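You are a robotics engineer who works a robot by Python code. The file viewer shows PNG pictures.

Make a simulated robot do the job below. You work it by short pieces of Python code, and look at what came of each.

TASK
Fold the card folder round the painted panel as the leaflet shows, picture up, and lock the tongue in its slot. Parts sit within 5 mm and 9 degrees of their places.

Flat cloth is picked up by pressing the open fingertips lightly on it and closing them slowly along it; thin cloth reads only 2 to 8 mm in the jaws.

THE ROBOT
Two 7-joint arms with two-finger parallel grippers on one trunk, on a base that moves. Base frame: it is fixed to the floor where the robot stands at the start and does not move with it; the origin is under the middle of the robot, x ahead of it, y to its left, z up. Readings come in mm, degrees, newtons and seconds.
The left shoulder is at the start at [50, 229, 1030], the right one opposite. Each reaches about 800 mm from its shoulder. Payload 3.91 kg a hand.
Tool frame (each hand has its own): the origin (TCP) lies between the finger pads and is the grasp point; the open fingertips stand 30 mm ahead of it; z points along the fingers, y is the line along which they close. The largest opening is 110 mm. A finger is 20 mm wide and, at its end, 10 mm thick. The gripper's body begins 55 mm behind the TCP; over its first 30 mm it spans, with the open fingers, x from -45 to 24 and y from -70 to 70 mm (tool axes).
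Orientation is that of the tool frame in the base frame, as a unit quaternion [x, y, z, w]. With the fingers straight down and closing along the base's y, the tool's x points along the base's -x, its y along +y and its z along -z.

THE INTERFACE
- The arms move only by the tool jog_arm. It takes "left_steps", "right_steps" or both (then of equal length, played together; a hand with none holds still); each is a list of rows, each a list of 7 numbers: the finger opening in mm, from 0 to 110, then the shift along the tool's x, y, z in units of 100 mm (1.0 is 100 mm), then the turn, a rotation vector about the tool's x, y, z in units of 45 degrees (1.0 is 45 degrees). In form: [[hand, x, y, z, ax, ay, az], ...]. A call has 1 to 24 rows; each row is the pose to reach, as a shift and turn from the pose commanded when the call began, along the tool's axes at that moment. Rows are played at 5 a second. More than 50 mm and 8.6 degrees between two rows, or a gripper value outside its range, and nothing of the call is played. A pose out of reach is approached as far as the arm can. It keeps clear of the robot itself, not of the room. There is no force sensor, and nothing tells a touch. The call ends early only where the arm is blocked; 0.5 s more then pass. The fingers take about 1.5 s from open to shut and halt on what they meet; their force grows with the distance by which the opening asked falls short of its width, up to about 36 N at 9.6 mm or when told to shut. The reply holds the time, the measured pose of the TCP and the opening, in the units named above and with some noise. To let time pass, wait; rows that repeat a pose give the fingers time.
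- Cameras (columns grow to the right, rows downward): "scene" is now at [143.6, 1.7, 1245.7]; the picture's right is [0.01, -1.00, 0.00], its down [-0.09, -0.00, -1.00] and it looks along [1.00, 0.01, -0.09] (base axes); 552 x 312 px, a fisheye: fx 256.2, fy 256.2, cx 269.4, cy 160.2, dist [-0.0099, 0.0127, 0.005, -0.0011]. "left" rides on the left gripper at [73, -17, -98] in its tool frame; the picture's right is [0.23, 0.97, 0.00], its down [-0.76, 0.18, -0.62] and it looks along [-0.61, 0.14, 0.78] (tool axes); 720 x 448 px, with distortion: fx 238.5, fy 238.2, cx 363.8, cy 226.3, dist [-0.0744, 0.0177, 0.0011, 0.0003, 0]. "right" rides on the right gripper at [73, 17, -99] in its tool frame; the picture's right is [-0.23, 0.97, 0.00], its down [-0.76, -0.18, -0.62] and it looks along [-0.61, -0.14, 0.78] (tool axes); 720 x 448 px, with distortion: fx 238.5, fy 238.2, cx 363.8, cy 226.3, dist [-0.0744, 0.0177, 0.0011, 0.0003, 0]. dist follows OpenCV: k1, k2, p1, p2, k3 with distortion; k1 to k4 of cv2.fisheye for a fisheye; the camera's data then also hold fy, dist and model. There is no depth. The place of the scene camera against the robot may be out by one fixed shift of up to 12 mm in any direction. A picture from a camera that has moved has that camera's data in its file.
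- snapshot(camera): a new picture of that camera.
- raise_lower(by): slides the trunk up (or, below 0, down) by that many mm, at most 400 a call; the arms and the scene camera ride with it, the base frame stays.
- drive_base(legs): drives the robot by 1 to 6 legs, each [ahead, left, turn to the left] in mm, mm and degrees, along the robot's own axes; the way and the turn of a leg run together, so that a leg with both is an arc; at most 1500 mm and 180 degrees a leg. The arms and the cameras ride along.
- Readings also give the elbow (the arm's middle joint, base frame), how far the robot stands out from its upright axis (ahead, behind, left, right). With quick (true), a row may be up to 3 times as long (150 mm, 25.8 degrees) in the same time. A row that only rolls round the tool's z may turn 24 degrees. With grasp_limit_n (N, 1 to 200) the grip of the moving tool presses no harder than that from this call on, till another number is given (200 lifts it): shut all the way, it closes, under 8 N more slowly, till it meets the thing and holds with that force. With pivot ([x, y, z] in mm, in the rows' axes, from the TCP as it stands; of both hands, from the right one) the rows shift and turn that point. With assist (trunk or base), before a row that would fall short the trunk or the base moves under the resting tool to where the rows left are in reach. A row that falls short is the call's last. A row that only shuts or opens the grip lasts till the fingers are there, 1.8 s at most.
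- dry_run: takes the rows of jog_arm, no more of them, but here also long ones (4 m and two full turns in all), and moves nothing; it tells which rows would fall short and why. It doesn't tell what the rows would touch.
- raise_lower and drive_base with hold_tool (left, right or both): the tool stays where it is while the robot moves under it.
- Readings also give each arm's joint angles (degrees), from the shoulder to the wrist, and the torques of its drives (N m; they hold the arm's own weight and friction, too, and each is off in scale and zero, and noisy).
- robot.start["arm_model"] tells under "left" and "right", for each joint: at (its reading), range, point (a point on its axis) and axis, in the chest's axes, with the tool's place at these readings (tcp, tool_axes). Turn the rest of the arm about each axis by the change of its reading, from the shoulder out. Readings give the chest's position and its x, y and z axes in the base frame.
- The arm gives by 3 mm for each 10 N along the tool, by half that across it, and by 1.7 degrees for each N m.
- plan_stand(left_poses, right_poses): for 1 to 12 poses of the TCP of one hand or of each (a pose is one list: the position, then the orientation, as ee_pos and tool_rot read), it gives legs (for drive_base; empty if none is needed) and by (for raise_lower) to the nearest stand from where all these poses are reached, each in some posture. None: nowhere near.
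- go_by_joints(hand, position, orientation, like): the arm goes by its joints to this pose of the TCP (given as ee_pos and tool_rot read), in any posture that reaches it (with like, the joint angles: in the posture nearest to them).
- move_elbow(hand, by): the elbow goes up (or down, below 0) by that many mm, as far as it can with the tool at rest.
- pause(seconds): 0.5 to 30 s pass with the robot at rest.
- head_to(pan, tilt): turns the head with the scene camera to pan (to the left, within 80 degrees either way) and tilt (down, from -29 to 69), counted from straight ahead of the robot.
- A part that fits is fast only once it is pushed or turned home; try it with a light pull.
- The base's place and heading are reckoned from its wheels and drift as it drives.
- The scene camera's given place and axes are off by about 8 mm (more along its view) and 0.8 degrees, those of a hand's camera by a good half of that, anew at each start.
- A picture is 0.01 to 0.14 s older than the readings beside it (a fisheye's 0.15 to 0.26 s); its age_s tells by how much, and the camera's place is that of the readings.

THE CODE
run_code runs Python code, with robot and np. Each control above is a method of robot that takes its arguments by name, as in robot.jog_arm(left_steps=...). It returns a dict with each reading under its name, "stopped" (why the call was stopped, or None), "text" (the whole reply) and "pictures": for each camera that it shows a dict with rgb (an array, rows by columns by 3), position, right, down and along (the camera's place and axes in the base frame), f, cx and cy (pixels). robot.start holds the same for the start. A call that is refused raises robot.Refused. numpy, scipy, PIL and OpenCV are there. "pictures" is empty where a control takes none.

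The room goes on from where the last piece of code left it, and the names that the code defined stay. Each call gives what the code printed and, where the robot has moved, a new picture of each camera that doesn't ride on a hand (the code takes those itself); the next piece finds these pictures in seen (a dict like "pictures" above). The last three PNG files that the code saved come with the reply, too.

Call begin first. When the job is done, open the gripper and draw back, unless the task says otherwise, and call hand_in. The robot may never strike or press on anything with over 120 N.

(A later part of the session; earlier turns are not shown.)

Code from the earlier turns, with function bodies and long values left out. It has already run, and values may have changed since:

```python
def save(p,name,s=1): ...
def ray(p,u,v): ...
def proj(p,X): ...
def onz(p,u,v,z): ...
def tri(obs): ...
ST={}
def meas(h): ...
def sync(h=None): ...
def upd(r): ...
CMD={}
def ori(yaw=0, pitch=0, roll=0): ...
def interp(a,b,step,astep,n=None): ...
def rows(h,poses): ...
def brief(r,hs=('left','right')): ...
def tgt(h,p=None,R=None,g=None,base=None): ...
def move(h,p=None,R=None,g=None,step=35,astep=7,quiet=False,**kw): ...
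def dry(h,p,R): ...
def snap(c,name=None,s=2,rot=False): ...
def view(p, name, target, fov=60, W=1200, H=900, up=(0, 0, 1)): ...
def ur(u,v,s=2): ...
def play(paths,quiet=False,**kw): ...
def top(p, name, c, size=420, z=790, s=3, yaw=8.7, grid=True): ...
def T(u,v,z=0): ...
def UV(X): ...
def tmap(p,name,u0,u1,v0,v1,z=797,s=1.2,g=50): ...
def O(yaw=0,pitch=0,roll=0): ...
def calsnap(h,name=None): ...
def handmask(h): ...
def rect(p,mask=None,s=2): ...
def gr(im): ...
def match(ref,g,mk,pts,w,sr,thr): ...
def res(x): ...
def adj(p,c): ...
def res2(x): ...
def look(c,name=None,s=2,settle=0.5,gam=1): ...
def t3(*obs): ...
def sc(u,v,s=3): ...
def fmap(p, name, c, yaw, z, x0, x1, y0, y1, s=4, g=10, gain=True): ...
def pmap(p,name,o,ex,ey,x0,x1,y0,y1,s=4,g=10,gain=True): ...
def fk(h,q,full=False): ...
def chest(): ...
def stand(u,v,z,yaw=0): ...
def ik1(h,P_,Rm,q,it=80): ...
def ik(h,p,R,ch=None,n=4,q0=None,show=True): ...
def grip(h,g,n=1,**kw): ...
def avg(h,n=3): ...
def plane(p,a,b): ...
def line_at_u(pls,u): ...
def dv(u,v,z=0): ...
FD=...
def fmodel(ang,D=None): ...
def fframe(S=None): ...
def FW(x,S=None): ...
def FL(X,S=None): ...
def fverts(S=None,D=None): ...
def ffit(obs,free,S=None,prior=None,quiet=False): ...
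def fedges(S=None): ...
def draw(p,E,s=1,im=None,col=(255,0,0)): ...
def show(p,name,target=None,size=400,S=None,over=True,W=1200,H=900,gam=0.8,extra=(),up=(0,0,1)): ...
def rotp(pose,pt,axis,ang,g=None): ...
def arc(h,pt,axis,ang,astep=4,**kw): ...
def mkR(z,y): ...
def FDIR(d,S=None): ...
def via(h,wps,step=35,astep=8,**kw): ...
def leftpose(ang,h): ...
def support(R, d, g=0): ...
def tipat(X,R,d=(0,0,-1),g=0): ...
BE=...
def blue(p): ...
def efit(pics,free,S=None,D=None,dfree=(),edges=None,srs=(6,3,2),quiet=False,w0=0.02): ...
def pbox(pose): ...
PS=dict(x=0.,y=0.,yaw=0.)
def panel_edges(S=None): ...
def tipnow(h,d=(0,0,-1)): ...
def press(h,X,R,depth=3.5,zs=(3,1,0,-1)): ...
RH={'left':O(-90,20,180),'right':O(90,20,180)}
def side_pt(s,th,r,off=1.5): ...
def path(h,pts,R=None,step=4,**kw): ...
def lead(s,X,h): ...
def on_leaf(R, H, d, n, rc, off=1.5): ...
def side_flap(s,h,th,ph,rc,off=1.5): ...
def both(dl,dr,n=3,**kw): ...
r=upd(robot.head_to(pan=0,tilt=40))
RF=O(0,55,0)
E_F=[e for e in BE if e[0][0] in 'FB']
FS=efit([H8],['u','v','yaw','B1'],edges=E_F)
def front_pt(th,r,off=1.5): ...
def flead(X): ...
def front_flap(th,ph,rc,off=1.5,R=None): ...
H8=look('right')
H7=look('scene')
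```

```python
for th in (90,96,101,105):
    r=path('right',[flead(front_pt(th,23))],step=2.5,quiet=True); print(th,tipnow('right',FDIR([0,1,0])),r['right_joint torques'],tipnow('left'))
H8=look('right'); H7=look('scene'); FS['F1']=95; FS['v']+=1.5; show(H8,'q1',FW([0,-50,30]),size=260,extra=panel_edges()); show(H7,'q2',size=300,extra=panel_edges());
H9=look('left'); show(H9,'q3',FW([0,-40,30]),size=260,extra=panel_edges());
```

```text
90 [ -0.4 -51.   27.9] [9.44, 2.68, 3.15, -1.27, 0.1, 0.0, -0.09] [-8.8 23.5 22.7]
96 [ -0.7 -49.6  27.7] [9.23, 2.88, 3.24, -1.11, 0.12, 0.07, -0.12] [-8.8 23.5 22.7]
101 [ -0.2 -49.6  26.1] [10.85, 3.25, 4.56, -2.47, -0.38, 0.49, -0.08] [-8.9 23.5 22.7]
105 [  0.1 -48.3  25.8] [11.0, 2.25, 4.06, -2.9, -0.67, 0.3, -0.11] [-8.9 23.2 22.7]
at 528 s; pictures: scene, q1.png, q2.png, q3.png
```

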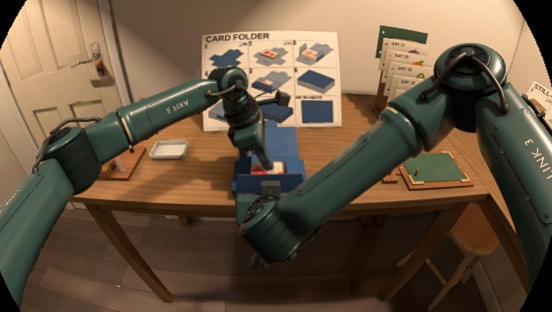

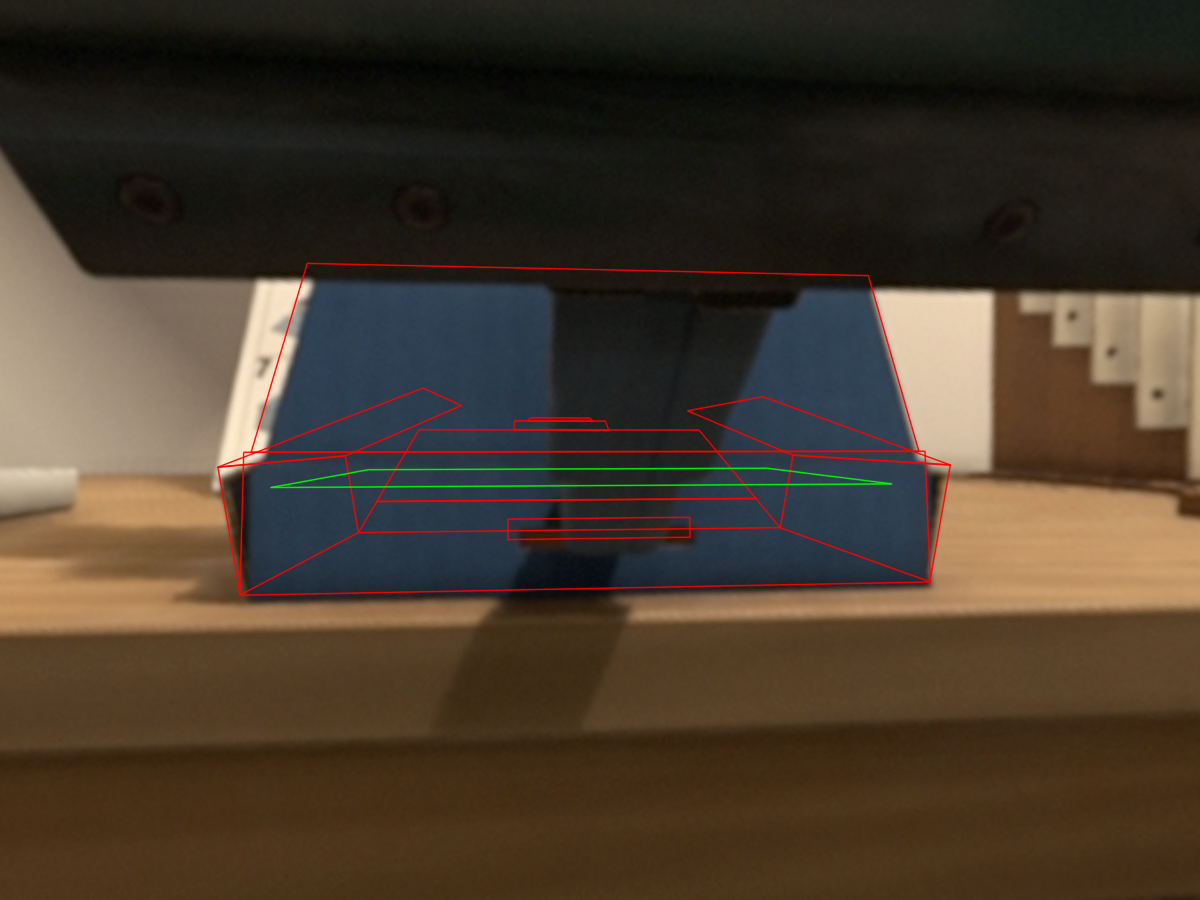

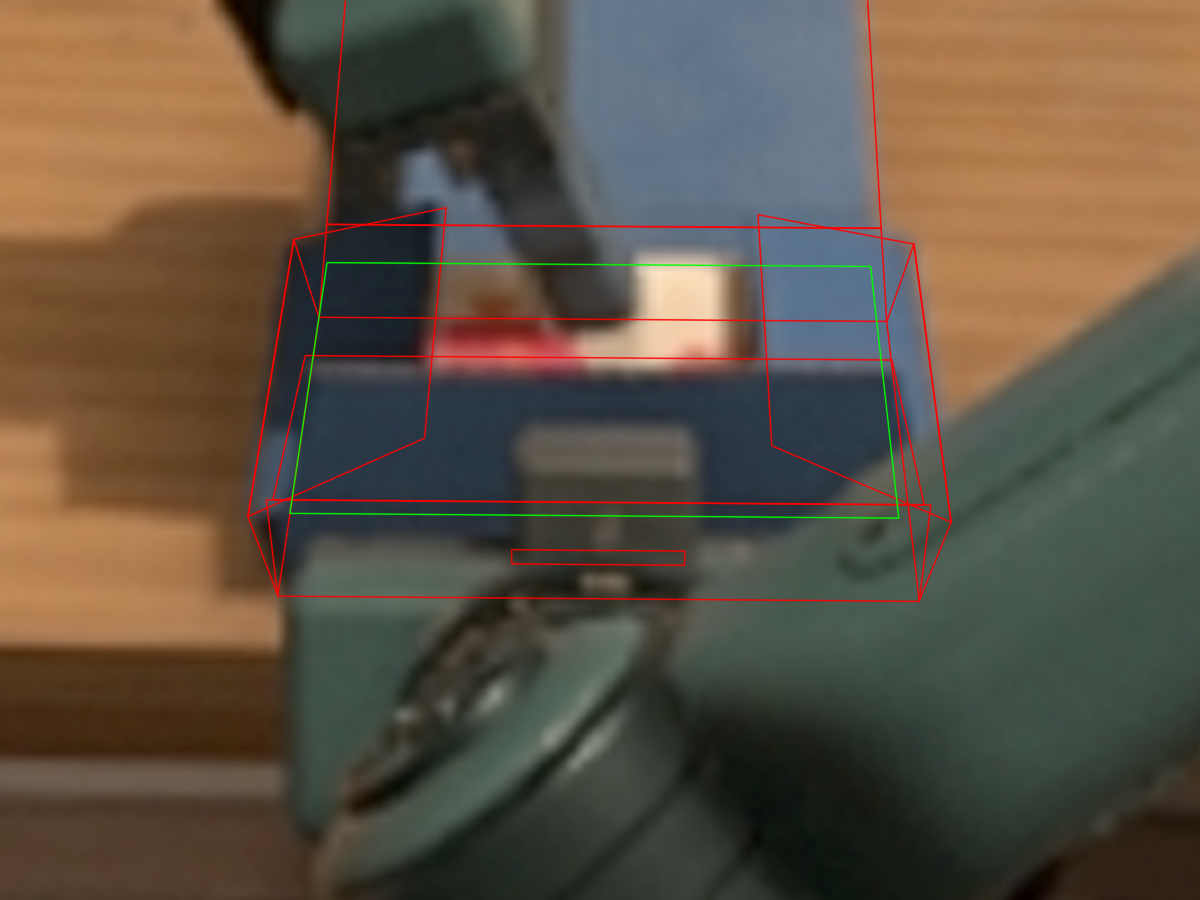

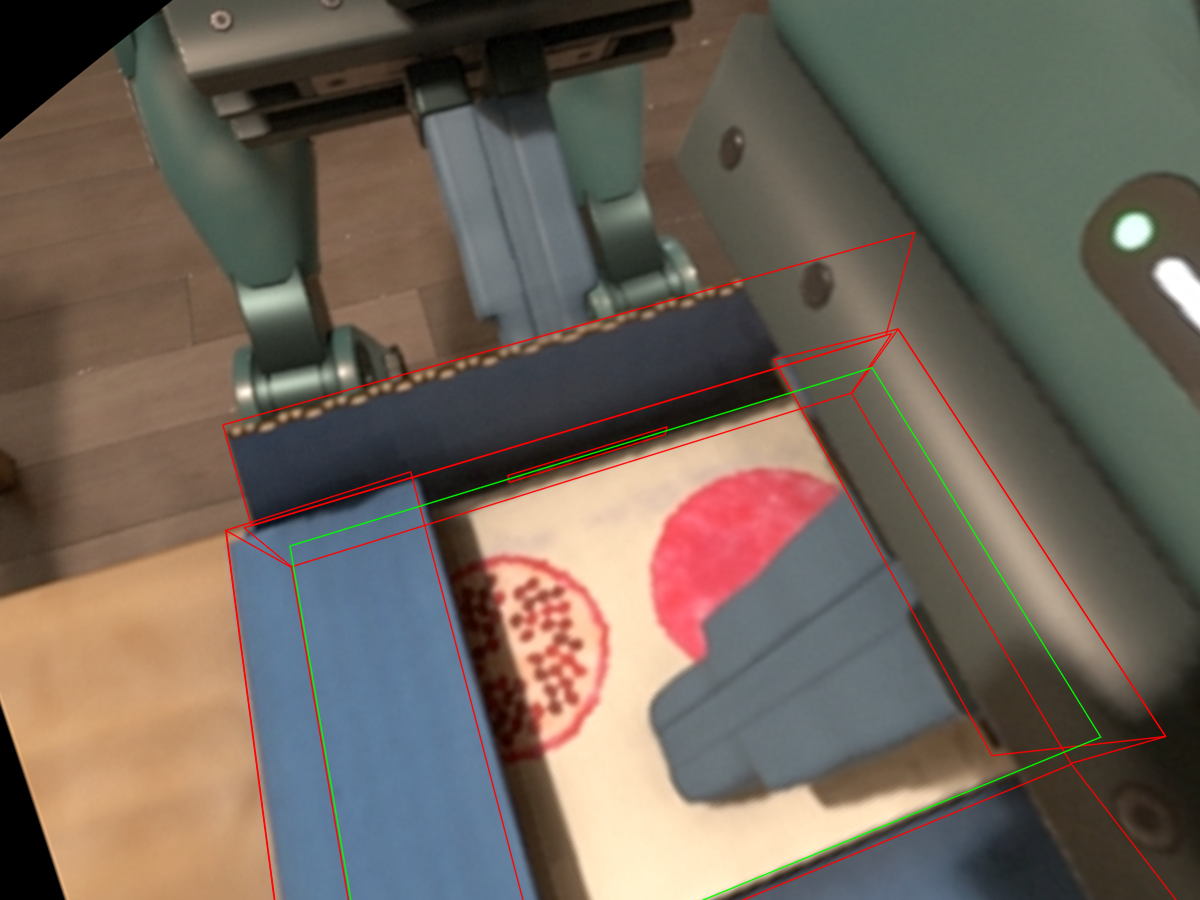

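```python
robot.pause(seconds=5)
path('right',[flead([0,-72,24]),flead([0,-82,50])],step=5,quiet=True)
H8=look('right'); FS['F1']=66; show(H8,'q1',FW([0,-50,30]),size=260)
for seg in ([(72,78,22),(85,95,22),(92,110,22)],[(92,125,23),(92,140,25)],[(92,152,27),(92,165,30)]):
    r=path('right',[front_flap(*a) for a in seg],step=3,quiet=True); print(seg[-1],meas('right')[0]-CMD['right'][0],r['right_joint torques'],tipnow('left'))
H8=look('right'); FS.update(F1=92,F2=73,L1=88,R1=88,L2=85,R2=85); show(H8,'q2',FW([0,-50,30]),size=260)
H9=look('left'); show(H9,'q3',FW([0,-40,30]),size=260,extra=panel_edges());
```

```text
(92, 110, 22) [-0.9 -0.9  0.4] [10.73, 2.39, 5.42, -1.62, -0.69, 0.53, -0.08] [-7.5 23.3 22.7]
(92, 140, 25) [-2.4 -1.3  1.7] [11.04, 2.63, 5.08, -2.4, -0.7, 0.39, -0.09] [-7.5 23.4 22.7]
(92, 165, 30) [-3.5 -1.3  3.2] [9.98, 1.58, 3.93, -3.0, -0.65, 0.15, -0.01] [-7.6 23.4 22.8]
at 543 s; pictures: scene, q1.png, q2.png, q3.png
```

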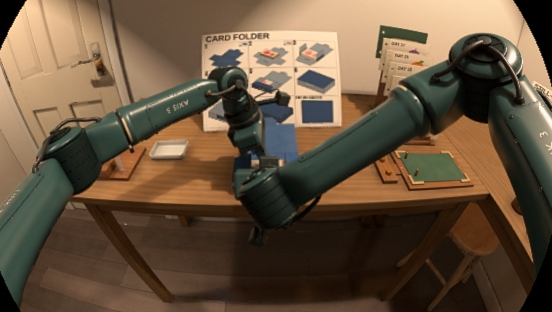

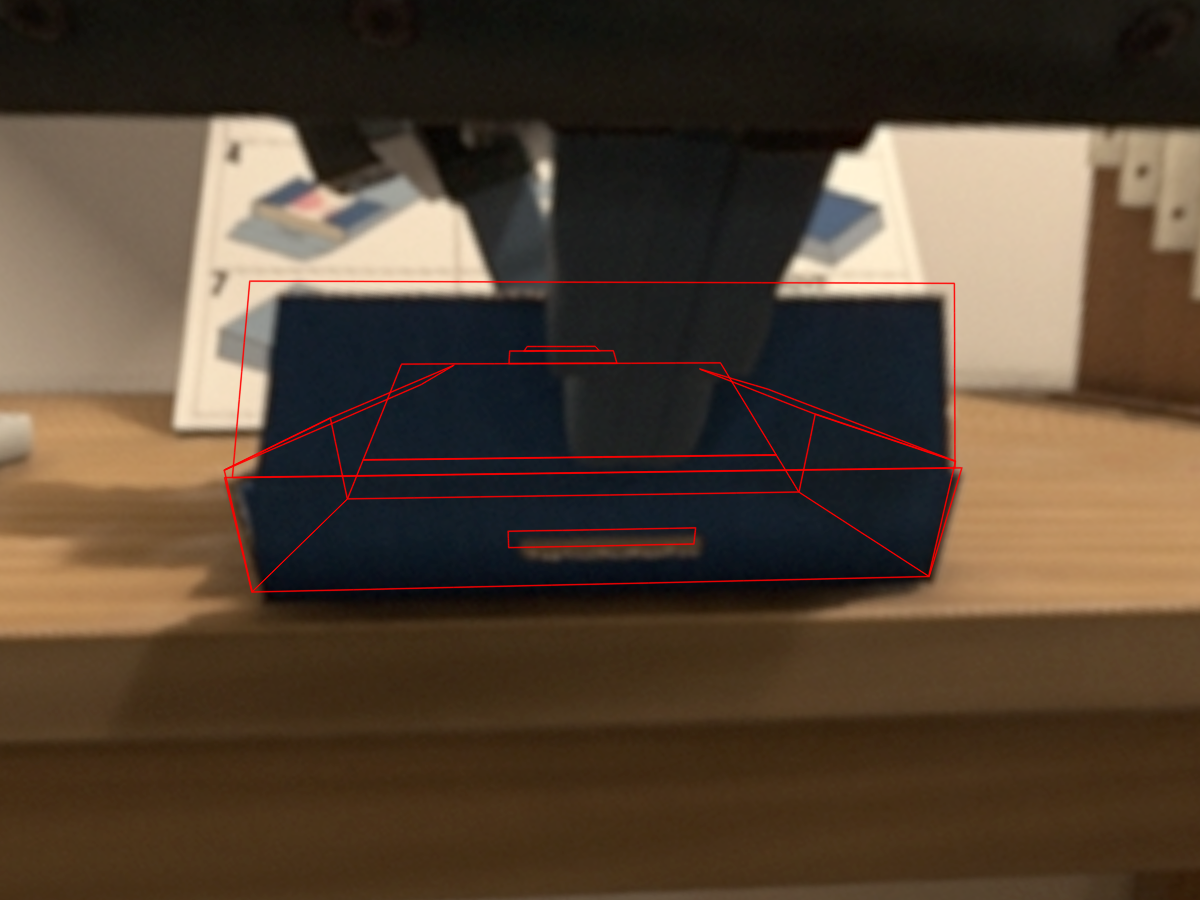

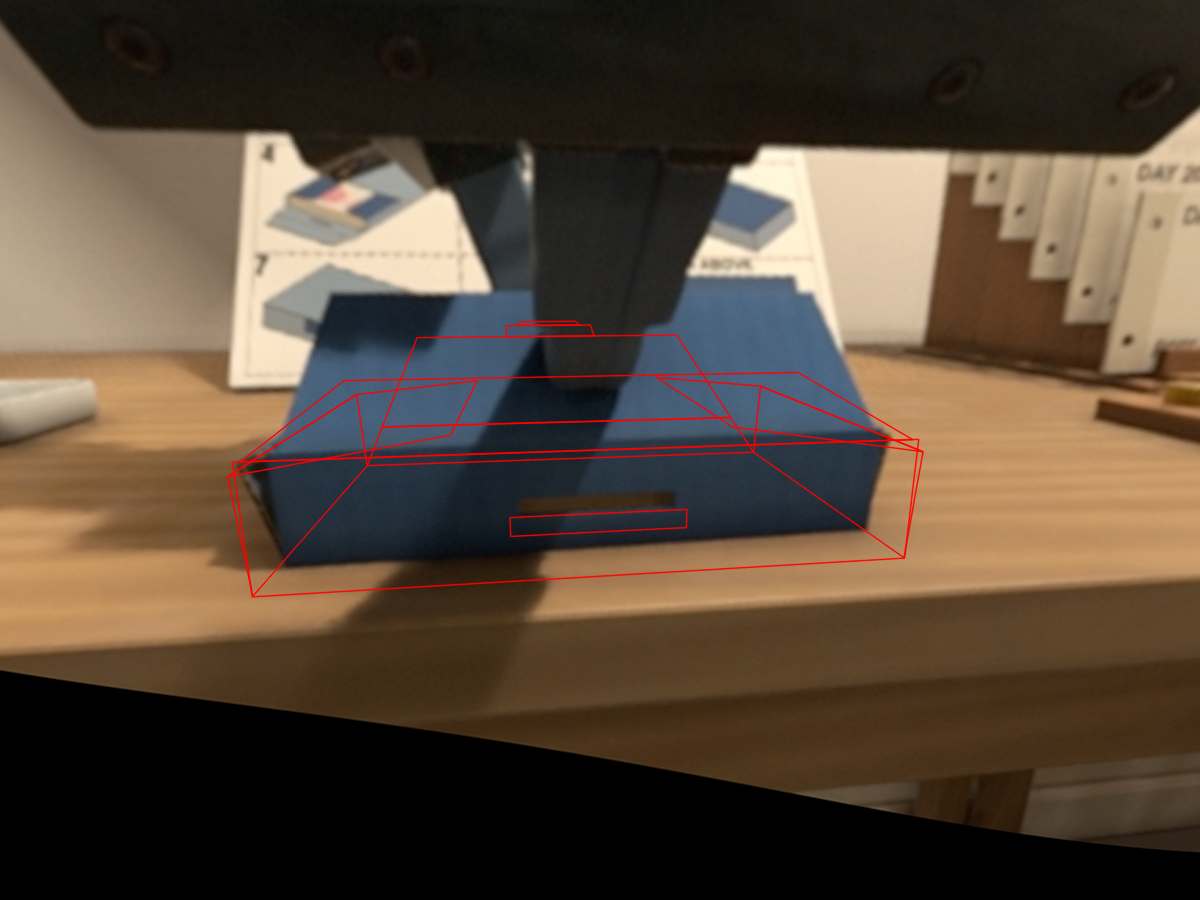

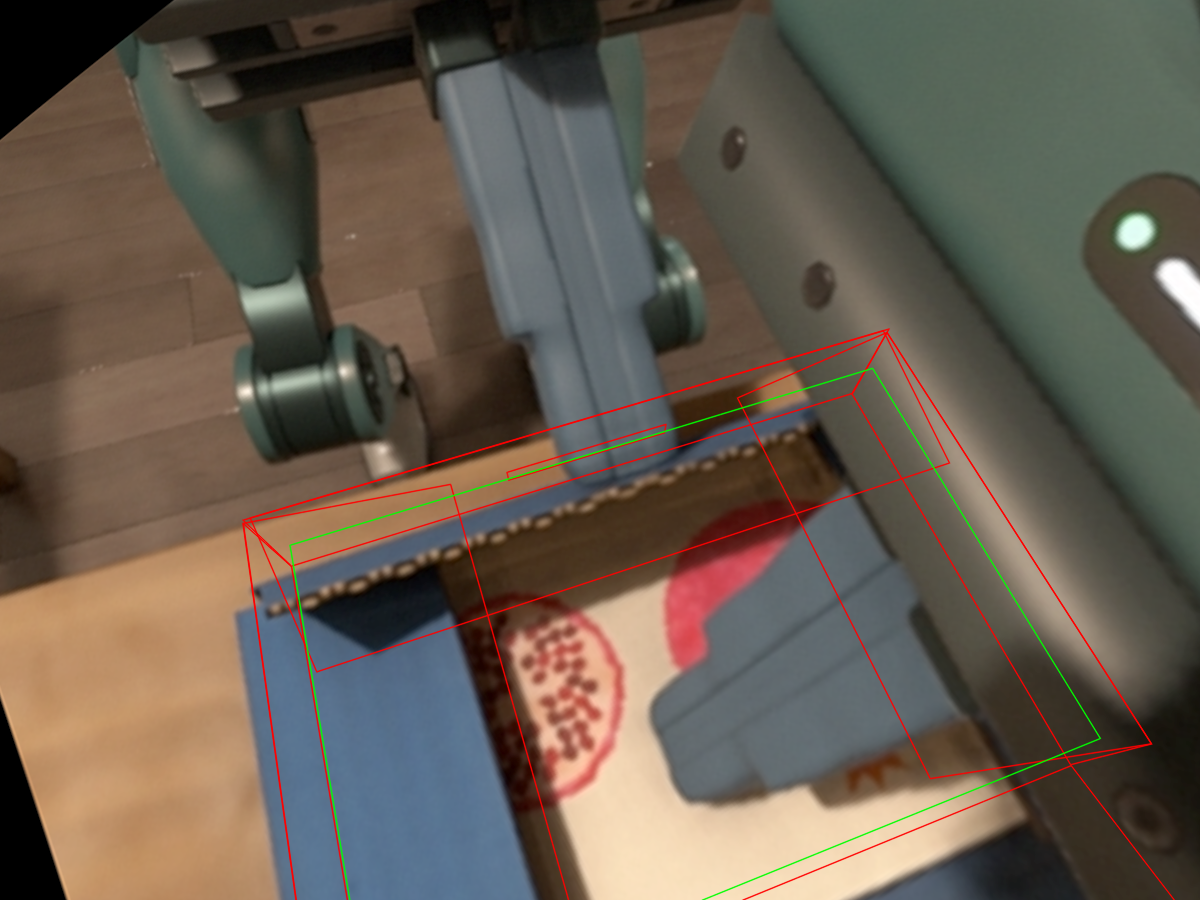

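```python
c=CMD['right'][0]
path('right',[c+FDIR([0,-10,10]),c+FDIR([0,-70,50])],step=6,quiet=True)
move('left',CMD['left'][0]+FDIR([0,0,90]),step=12,quiet=True)
H9=look('left')
move('left',CMD['left'][0]+FDIR([-130,0,20]),quiet=True)
H8=look('right')
FS.update(u=FS['u']+18,F1=72,F2=15,L1=80,R1=80,L2=76,R2=79); PS.update(y=-4)
q2=show(H8,'q2',FW([0,-50,30]),size=260,extra=panel_edges()); q3=show(H9,'q3',FW([0,0,30]),size=300,extra=panel_edges());
```

```text
at 551 s; pictures: scene, q2.png, q3.png
```

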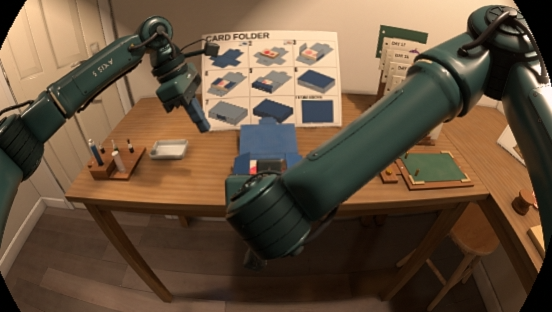

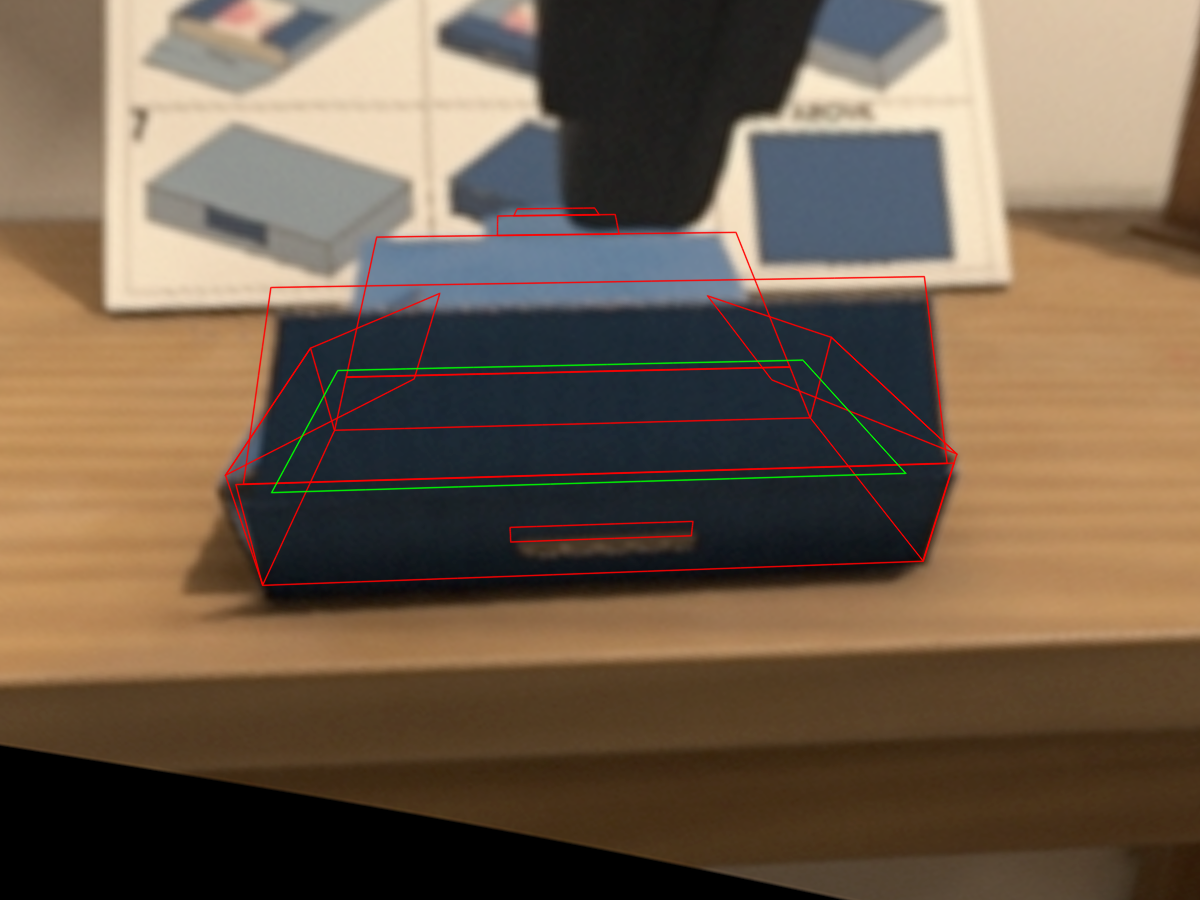

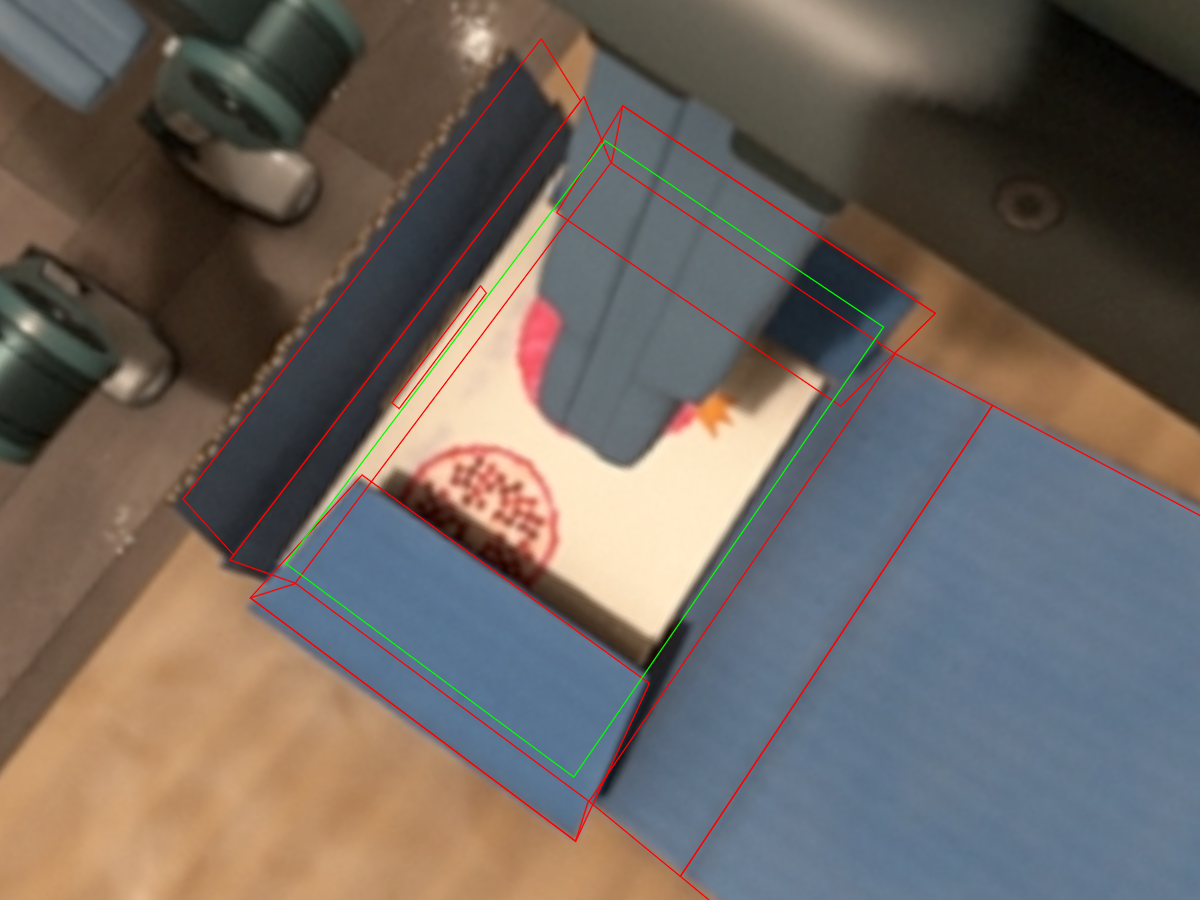

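```python
move('right',CMD['right'][0]+FDIR([90,-20,50]),quiet=True)
move('left',FW([-120,0,170]),O(180,0),g=110,quiet=True)
r=upd(robot.drive_base(legs=[[35,50,0]])); sync(); CMD['right'][2]=0; CMD['left'][2]=110; print(UV(chest()[0]),r['stopped'])
move('left',FW([-15,0,150]),O(180,0),quiet=True); K1=look('left')
move('left',FW([-60,0,140]),O(100,0),quiet=True); K2=look('left')
E_B=[e for e in BE if e[0][0] in 'B']; E_S=[e for e in BE if e[0][:2] in ('L2','R2')]
FS.update(u=69.5,yaw=1.3,v=-559)
FS=efit([K1,K2],['u','v','yaw','B1','L1','L2','R1','R2'],edges=E_B+E_S+[('L2a-','L2a+'),('R2a-','R2a+')],w0=0.1)
q1=show(K1,'q1',FW([0,0,20]),size=260,extra=panel_edges(),up=FDIR([0,1,0])); q2=show(K2,'q2',FW([0,0,20]),size=300,extra=panel_edges(),up=FDIR([0,1,0]));
```

```text
[-454.8 -504.  1057.2] None
{'u': 69.4, 'v': -559.1, 'yaw': 1.8, 'B1': 17.0, 'L1': 77.5, 'L2': 74.1, 'R1': 80.0, 'R2': 81.0} {} n 209 med 0.23
at 562 s; pictures: scene, q1.png, q2.png
```

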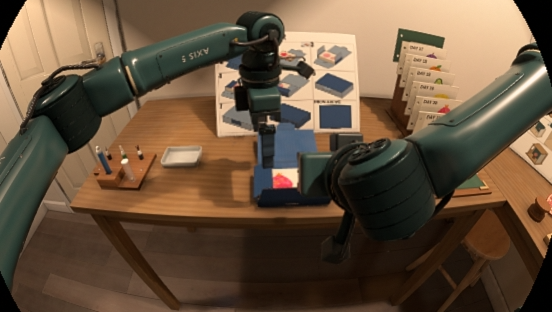

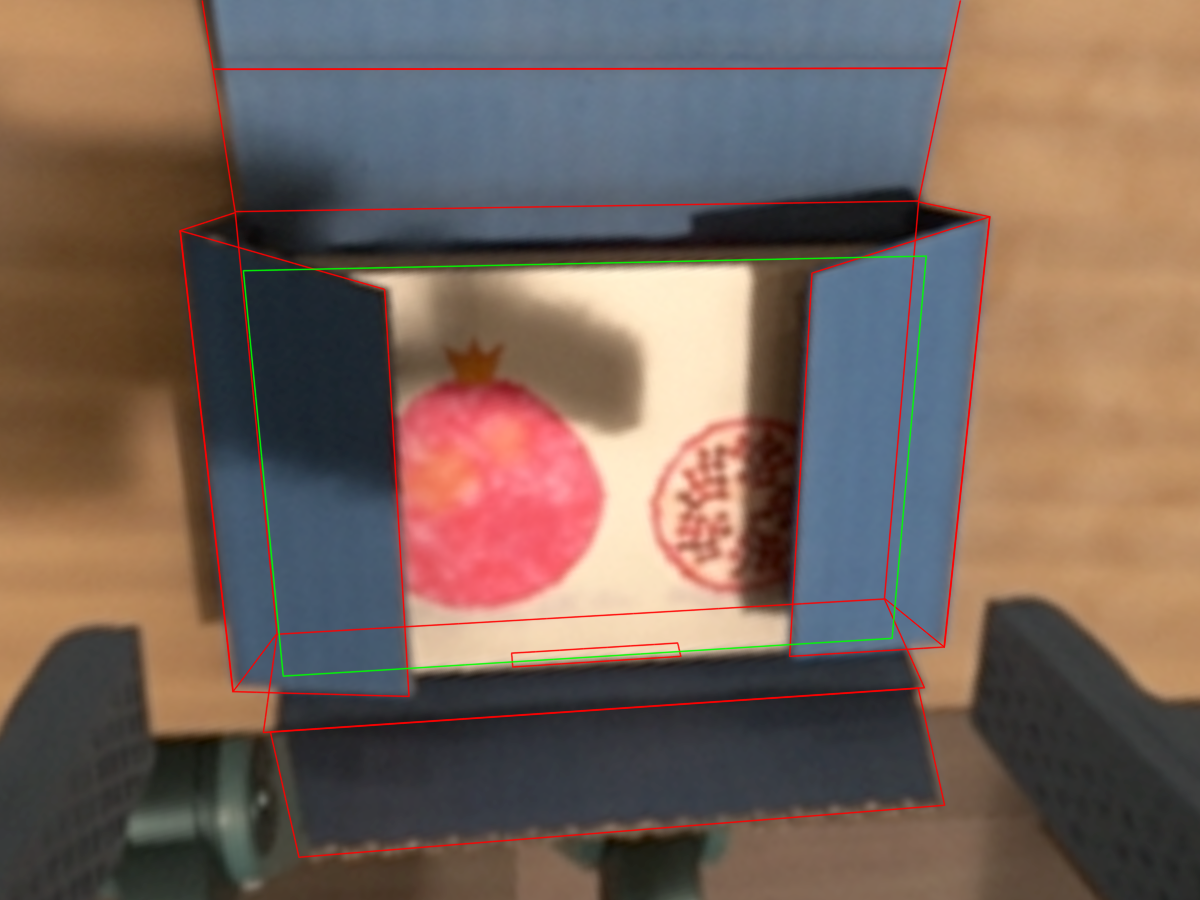

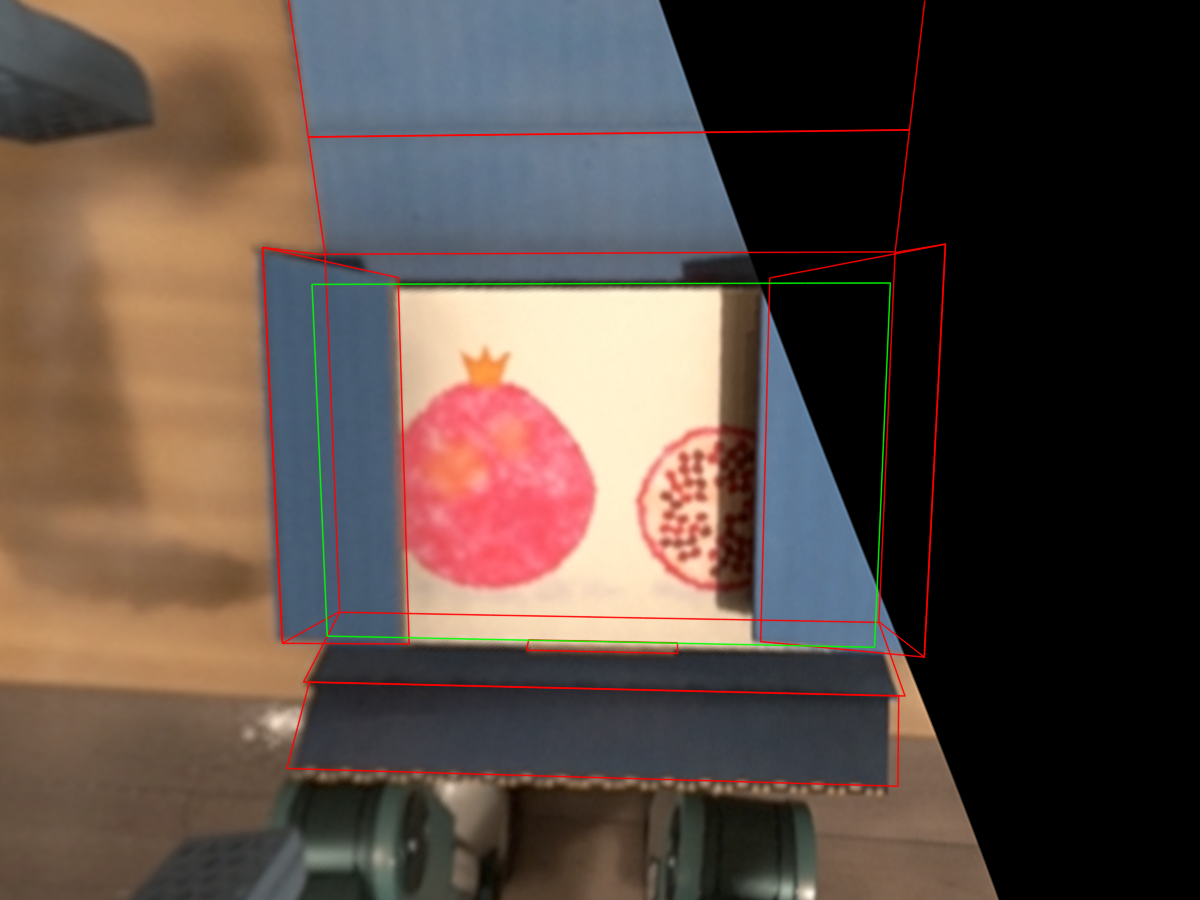

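```python
PS.update(y=-5,x=-1)
RL2=O(180+FS['yaw'],0)
move('left',FW([0,24,100]),RL2,g=88,quiet=True)
for z in (60,45,35,30,28,26,24.5,23):
    r=move('left',FW([0,24,z+30]),step=4,quiet=True); print(z,FL(meas('left')[0])-[0,0,30],r['left_joint torques'])
FS.update(L1=92,R1=92,L2=93,R2=93)
RF=O(FS['yaw'],55,0)
move('right',flead([0,-110,60]),RF,quiet=True)
H8=look('right'); H9=look('left')
q2=show(H8,'q2',FW([0,-50,30]),size=260,extra=panel_edges()); q3=show(H9,'q3',FW([0,0,30]),size=260,extra=panel_edges());
```

```text
60 [-1.8 25.6 61.3] [15.75, -0.86, 3.96, -1.83, 0.1, -0.23, -0.21]
45 [-0.4 24.6 46.2] [15.87, -0.12, 4.37, -0.89, 0.07, -0.26, -0.11]
35 [-0.2 25.5 35.7] [15.4, -0.97, 4.09, -1.64, 0.06, -0.29, -0.14]
30 [-0.3 25.1 31.4] [15.51, -0.12, 3.99, -1.1, 0.1, -0.23, -0.06]
28 [-0.6 24.2 28.7] [15.43, -0.21, 4.03, -1.36, 0.11, -0.3, -0.11]
26 [ 0.  24.9 27.8] [15.63, -0.87, 3.63, -1.57, 0.03, -0.31, -0.12]
24.5 [-1.6 24.9 26. ] [15.15, -0.98, 3.84, -1.5, 0.05, -0.27, -0.13]
23 [-0.4 26.1 23.7] [14.17, -1.29, 3.57, -1.07, 0.09, -0.31, -0.14]
at 572 s; pictures: scene, q2.png, q3.png
```

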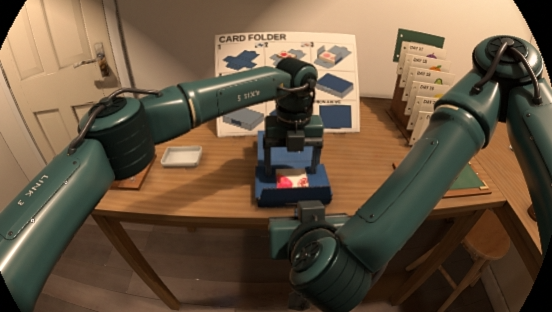

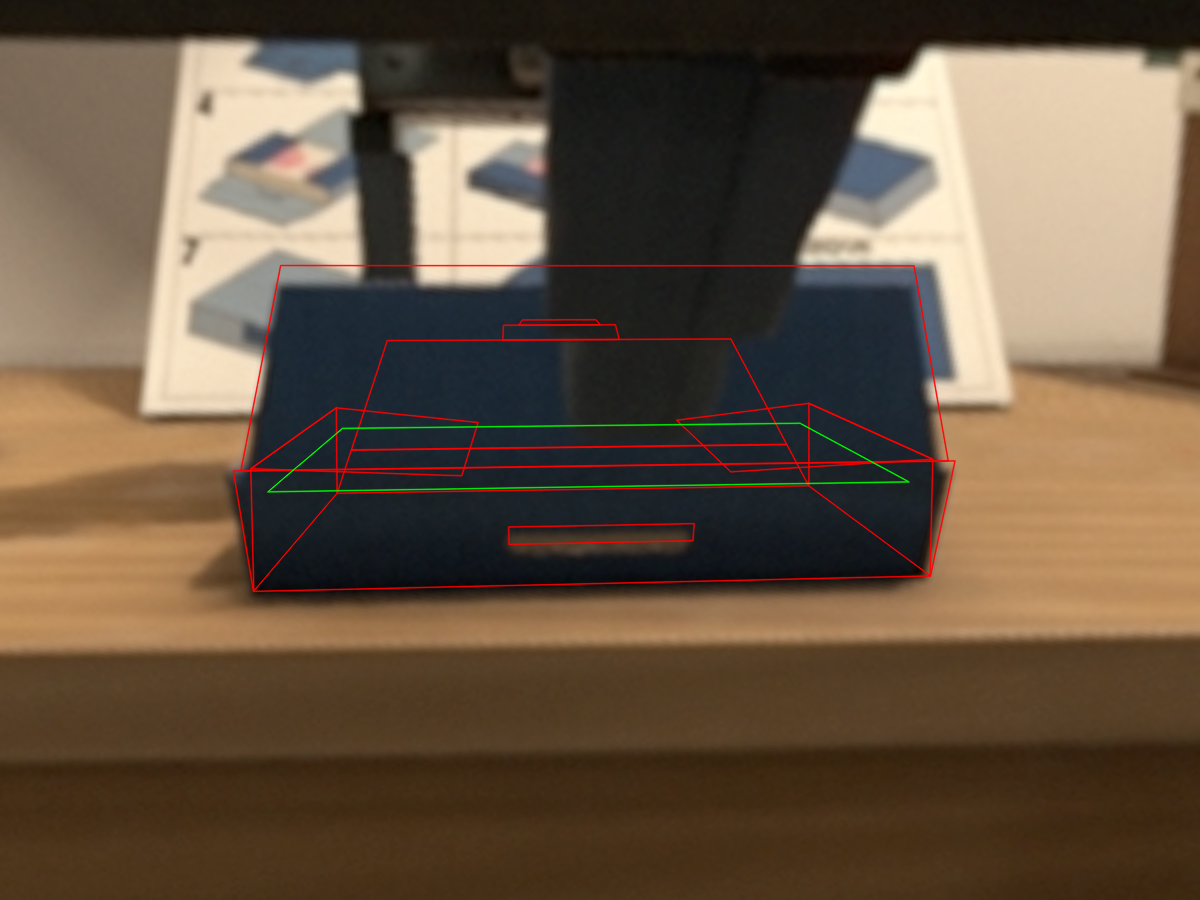

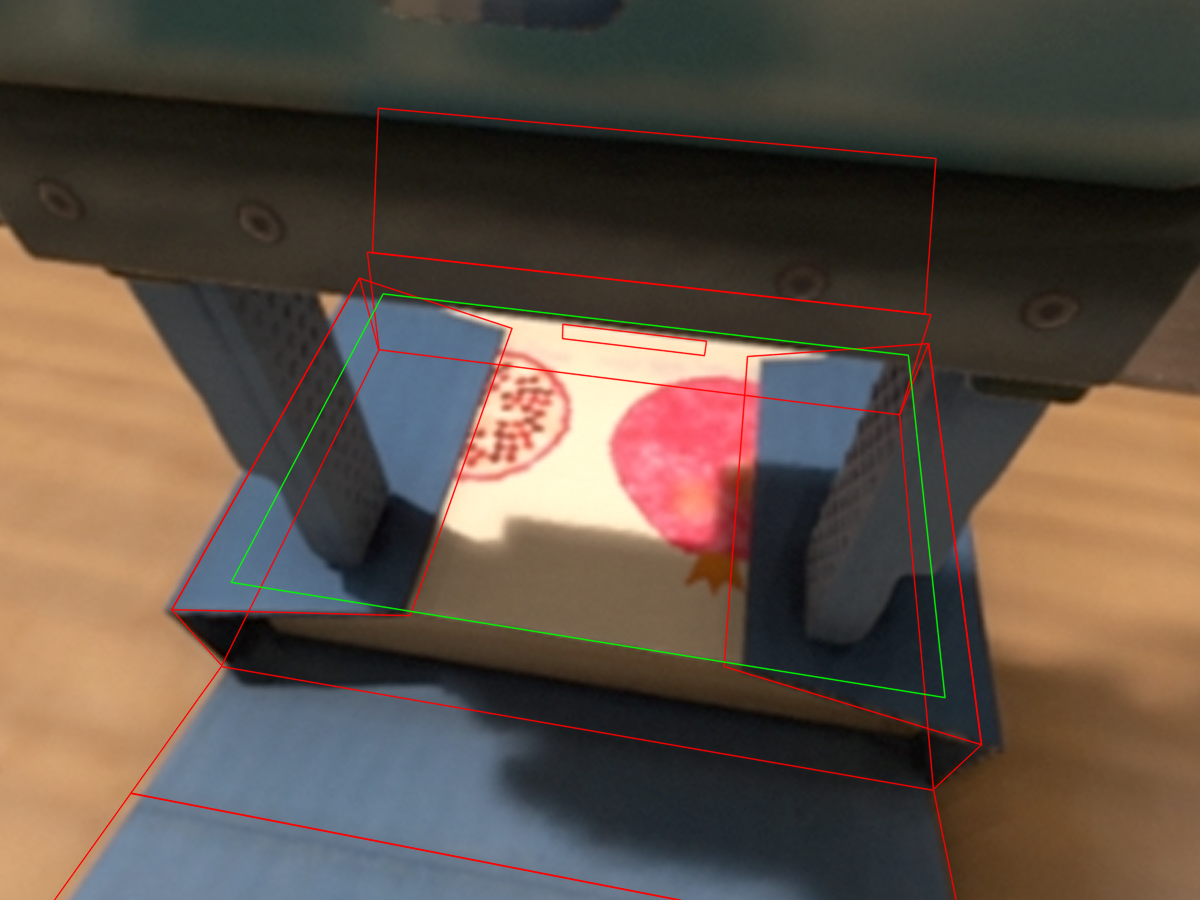

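```python
r=move('left',FW([0,24,19.5+30]),step=2,quiet=True); print(FL(meas('left')[0])-[0,0,30],r['left_joint torques'])
path('right',[front_flap(66,80,24)],step=6,quiet=True)
for seg in ([(78,95,24),(90,110,24)],[(92,125,25),(92,140,28)],[(92,152,34),(92,165,38)]):
    r=path('right',[front_flap(*a) for a in seg],step=3,quiet=True); print(seg[-1],meas('right')[0]-CMD['right'][0],r['right_joint torques'],FL(meas('left')[0]))
    if seg[-1][1]==140:
        H8=look('right'); FS.update(F1=92,F2=48); show(H8,'q1',FW([0,-50,30]),size=260)
H8=look('right'); FS.update(F1=92,F2=73); show(H8,'q2',FW([0,-50,30]),size=260)
H9=look('left'); show(H9,'q3',FW([0,0,30]),size=260,extra=panel_edges());
```

```text
[-0.3 26.1 23.5] [11.65, -1.79, 2.32, -1.91, 0.04, -0.46, -0.14]
(90, 110, 24) [-1.4  0.6  0.2] [11.37, 1.59, 5.55, -0.93, -0.72, 0.56, -0.11] [-0.2 26.2 53.5]
(92, 140, 28) [-1.6 -0.9 -0.8] [12.27, 2.3, 6.06, -2.87, -1.15, 0.8, -0.08] [-0.2 26.6 53.5]
(92, 165, 38) [-0.8  0.2  0.6] [10.66, 1.34, 4.72, -1.83, -0.67, 0.42, -0.07] [-1.6 25.3 54.2]
at 582 s; pictures: scene, q1.png, q2.png, q3.png
```

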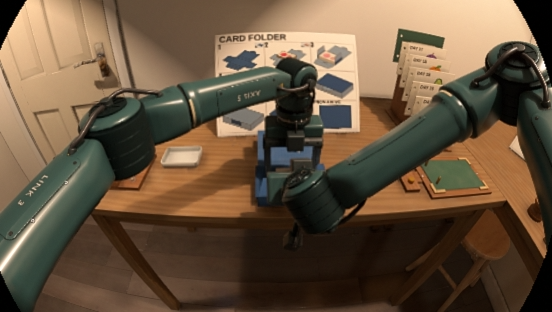

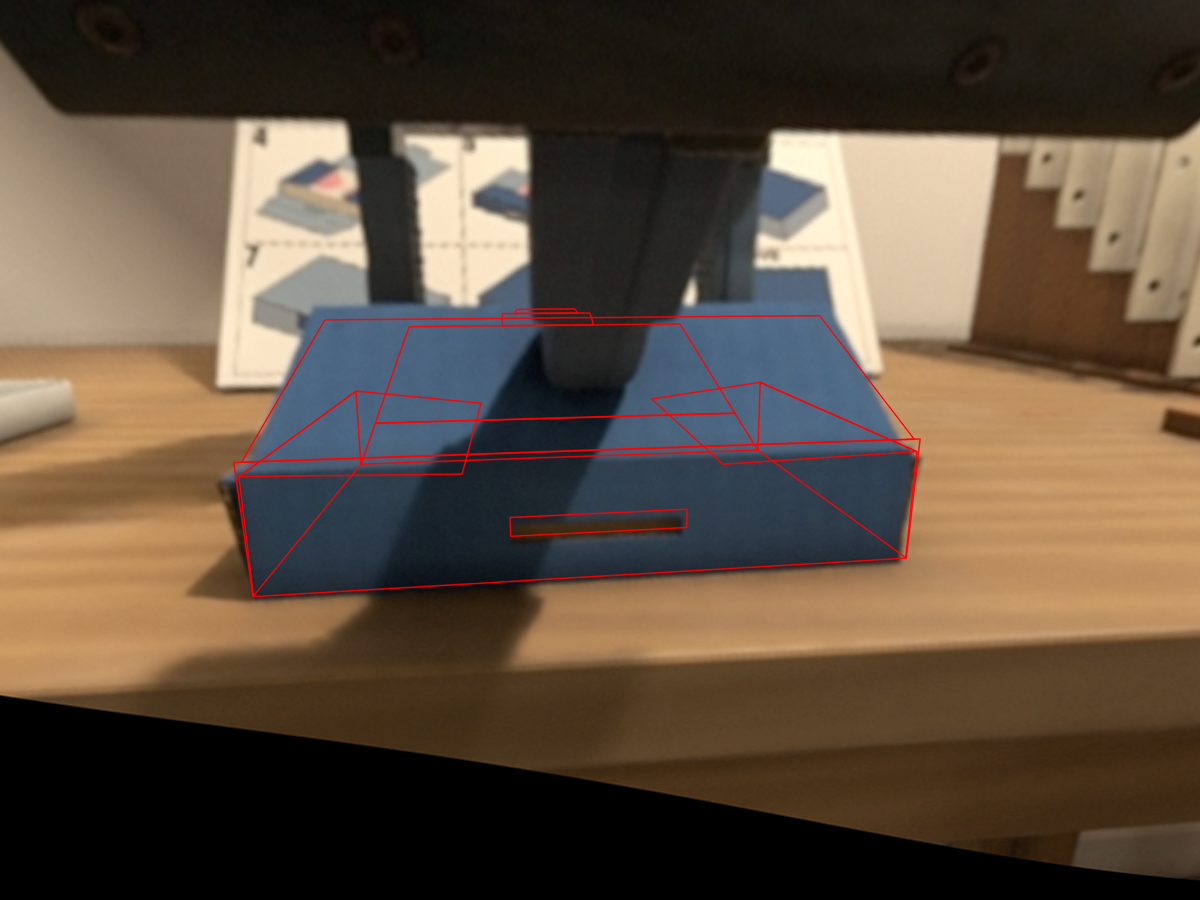

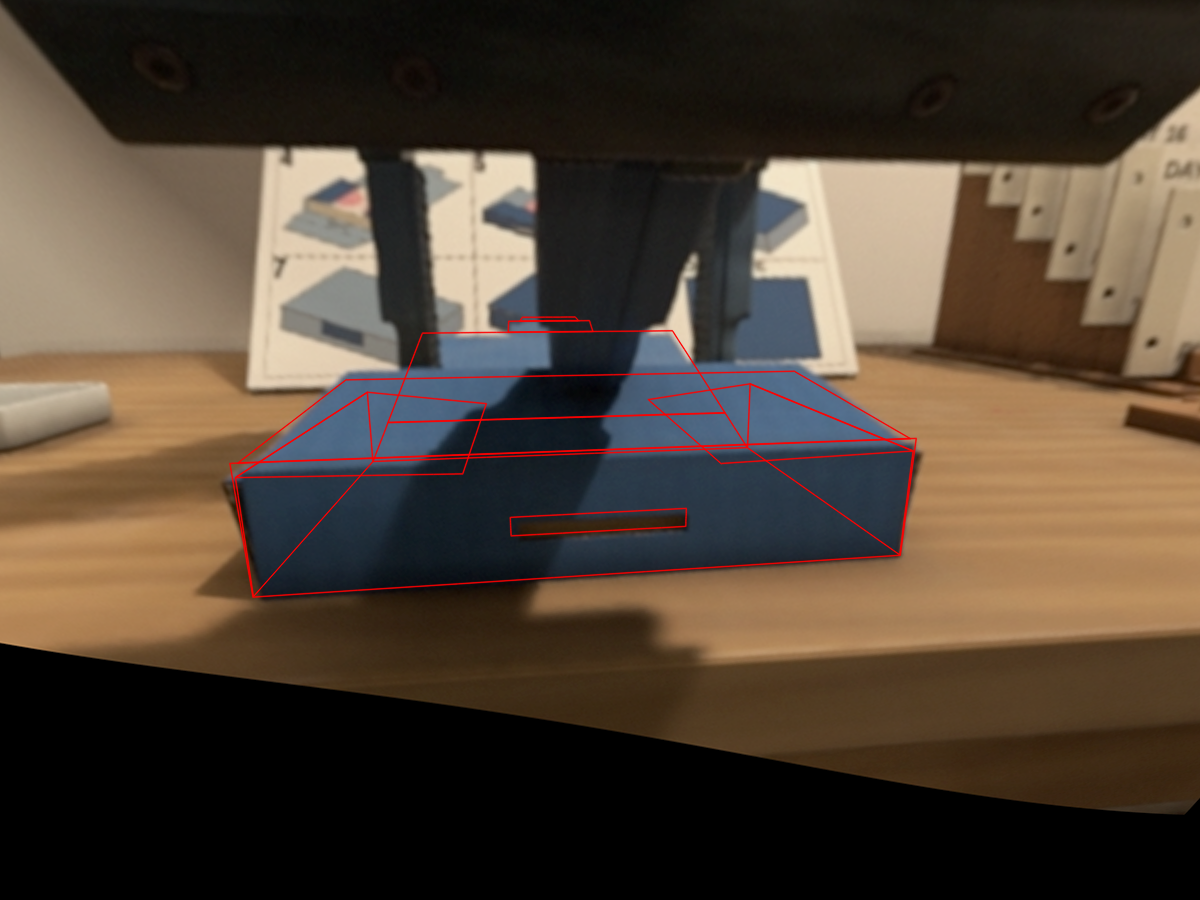

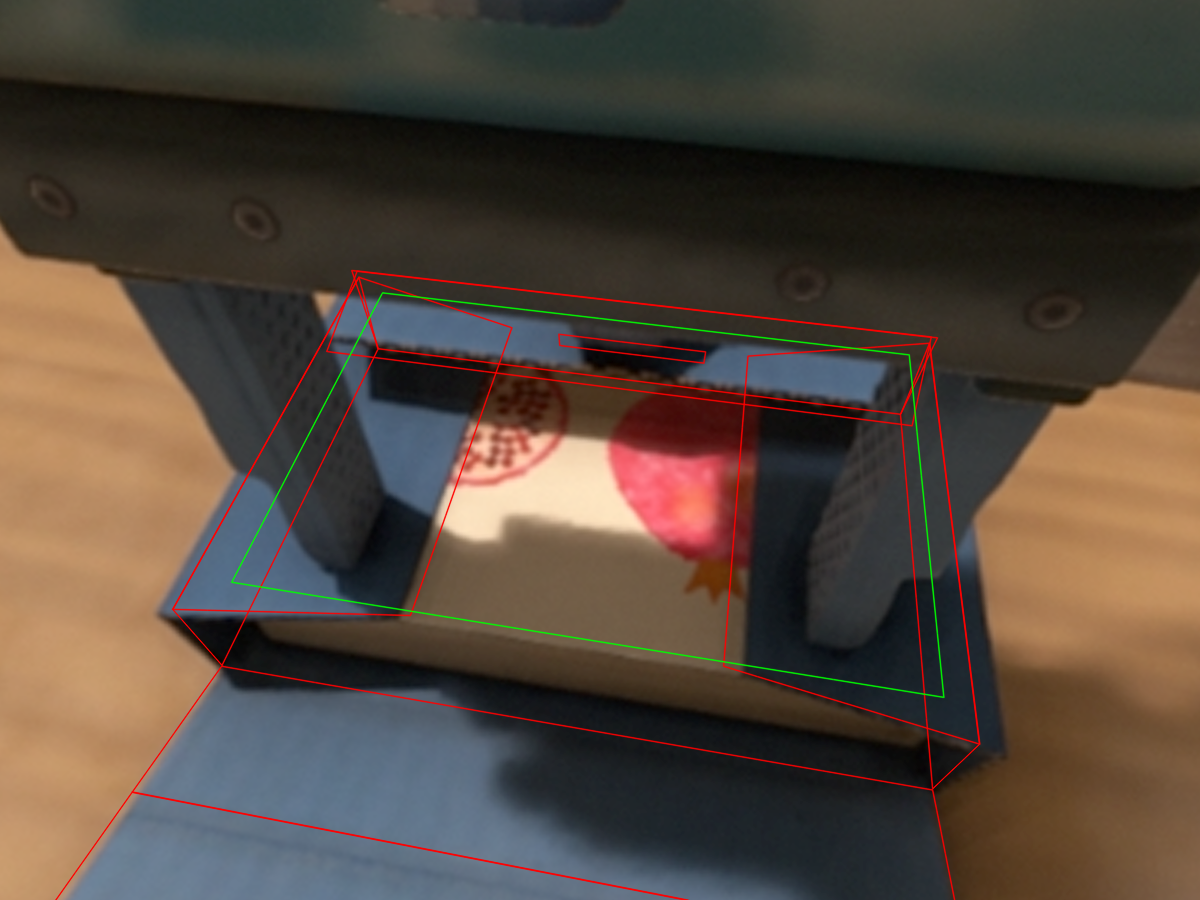

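```python
import inspect
pl=look('left'); pr=look('right'); ps=look('scene')
show(pl,'a',FW([0,-20,25]),260); show(pr,'b',FW([0,-30,25]),260); show(ps,'c',FW([0,0,25]),380,over=False)
print(FL(meas('left')[0]),FL(meas('right')[0]),ST['r']['left_gripper_width'],ST['r']['right_gripper_width'])
```

```text
[-1.7 25.2 54.2] [ -0.3 -39.2  64.5] 88.3 0.1
at 584 s; pictures: scene, a.png, b.png, c.png
```

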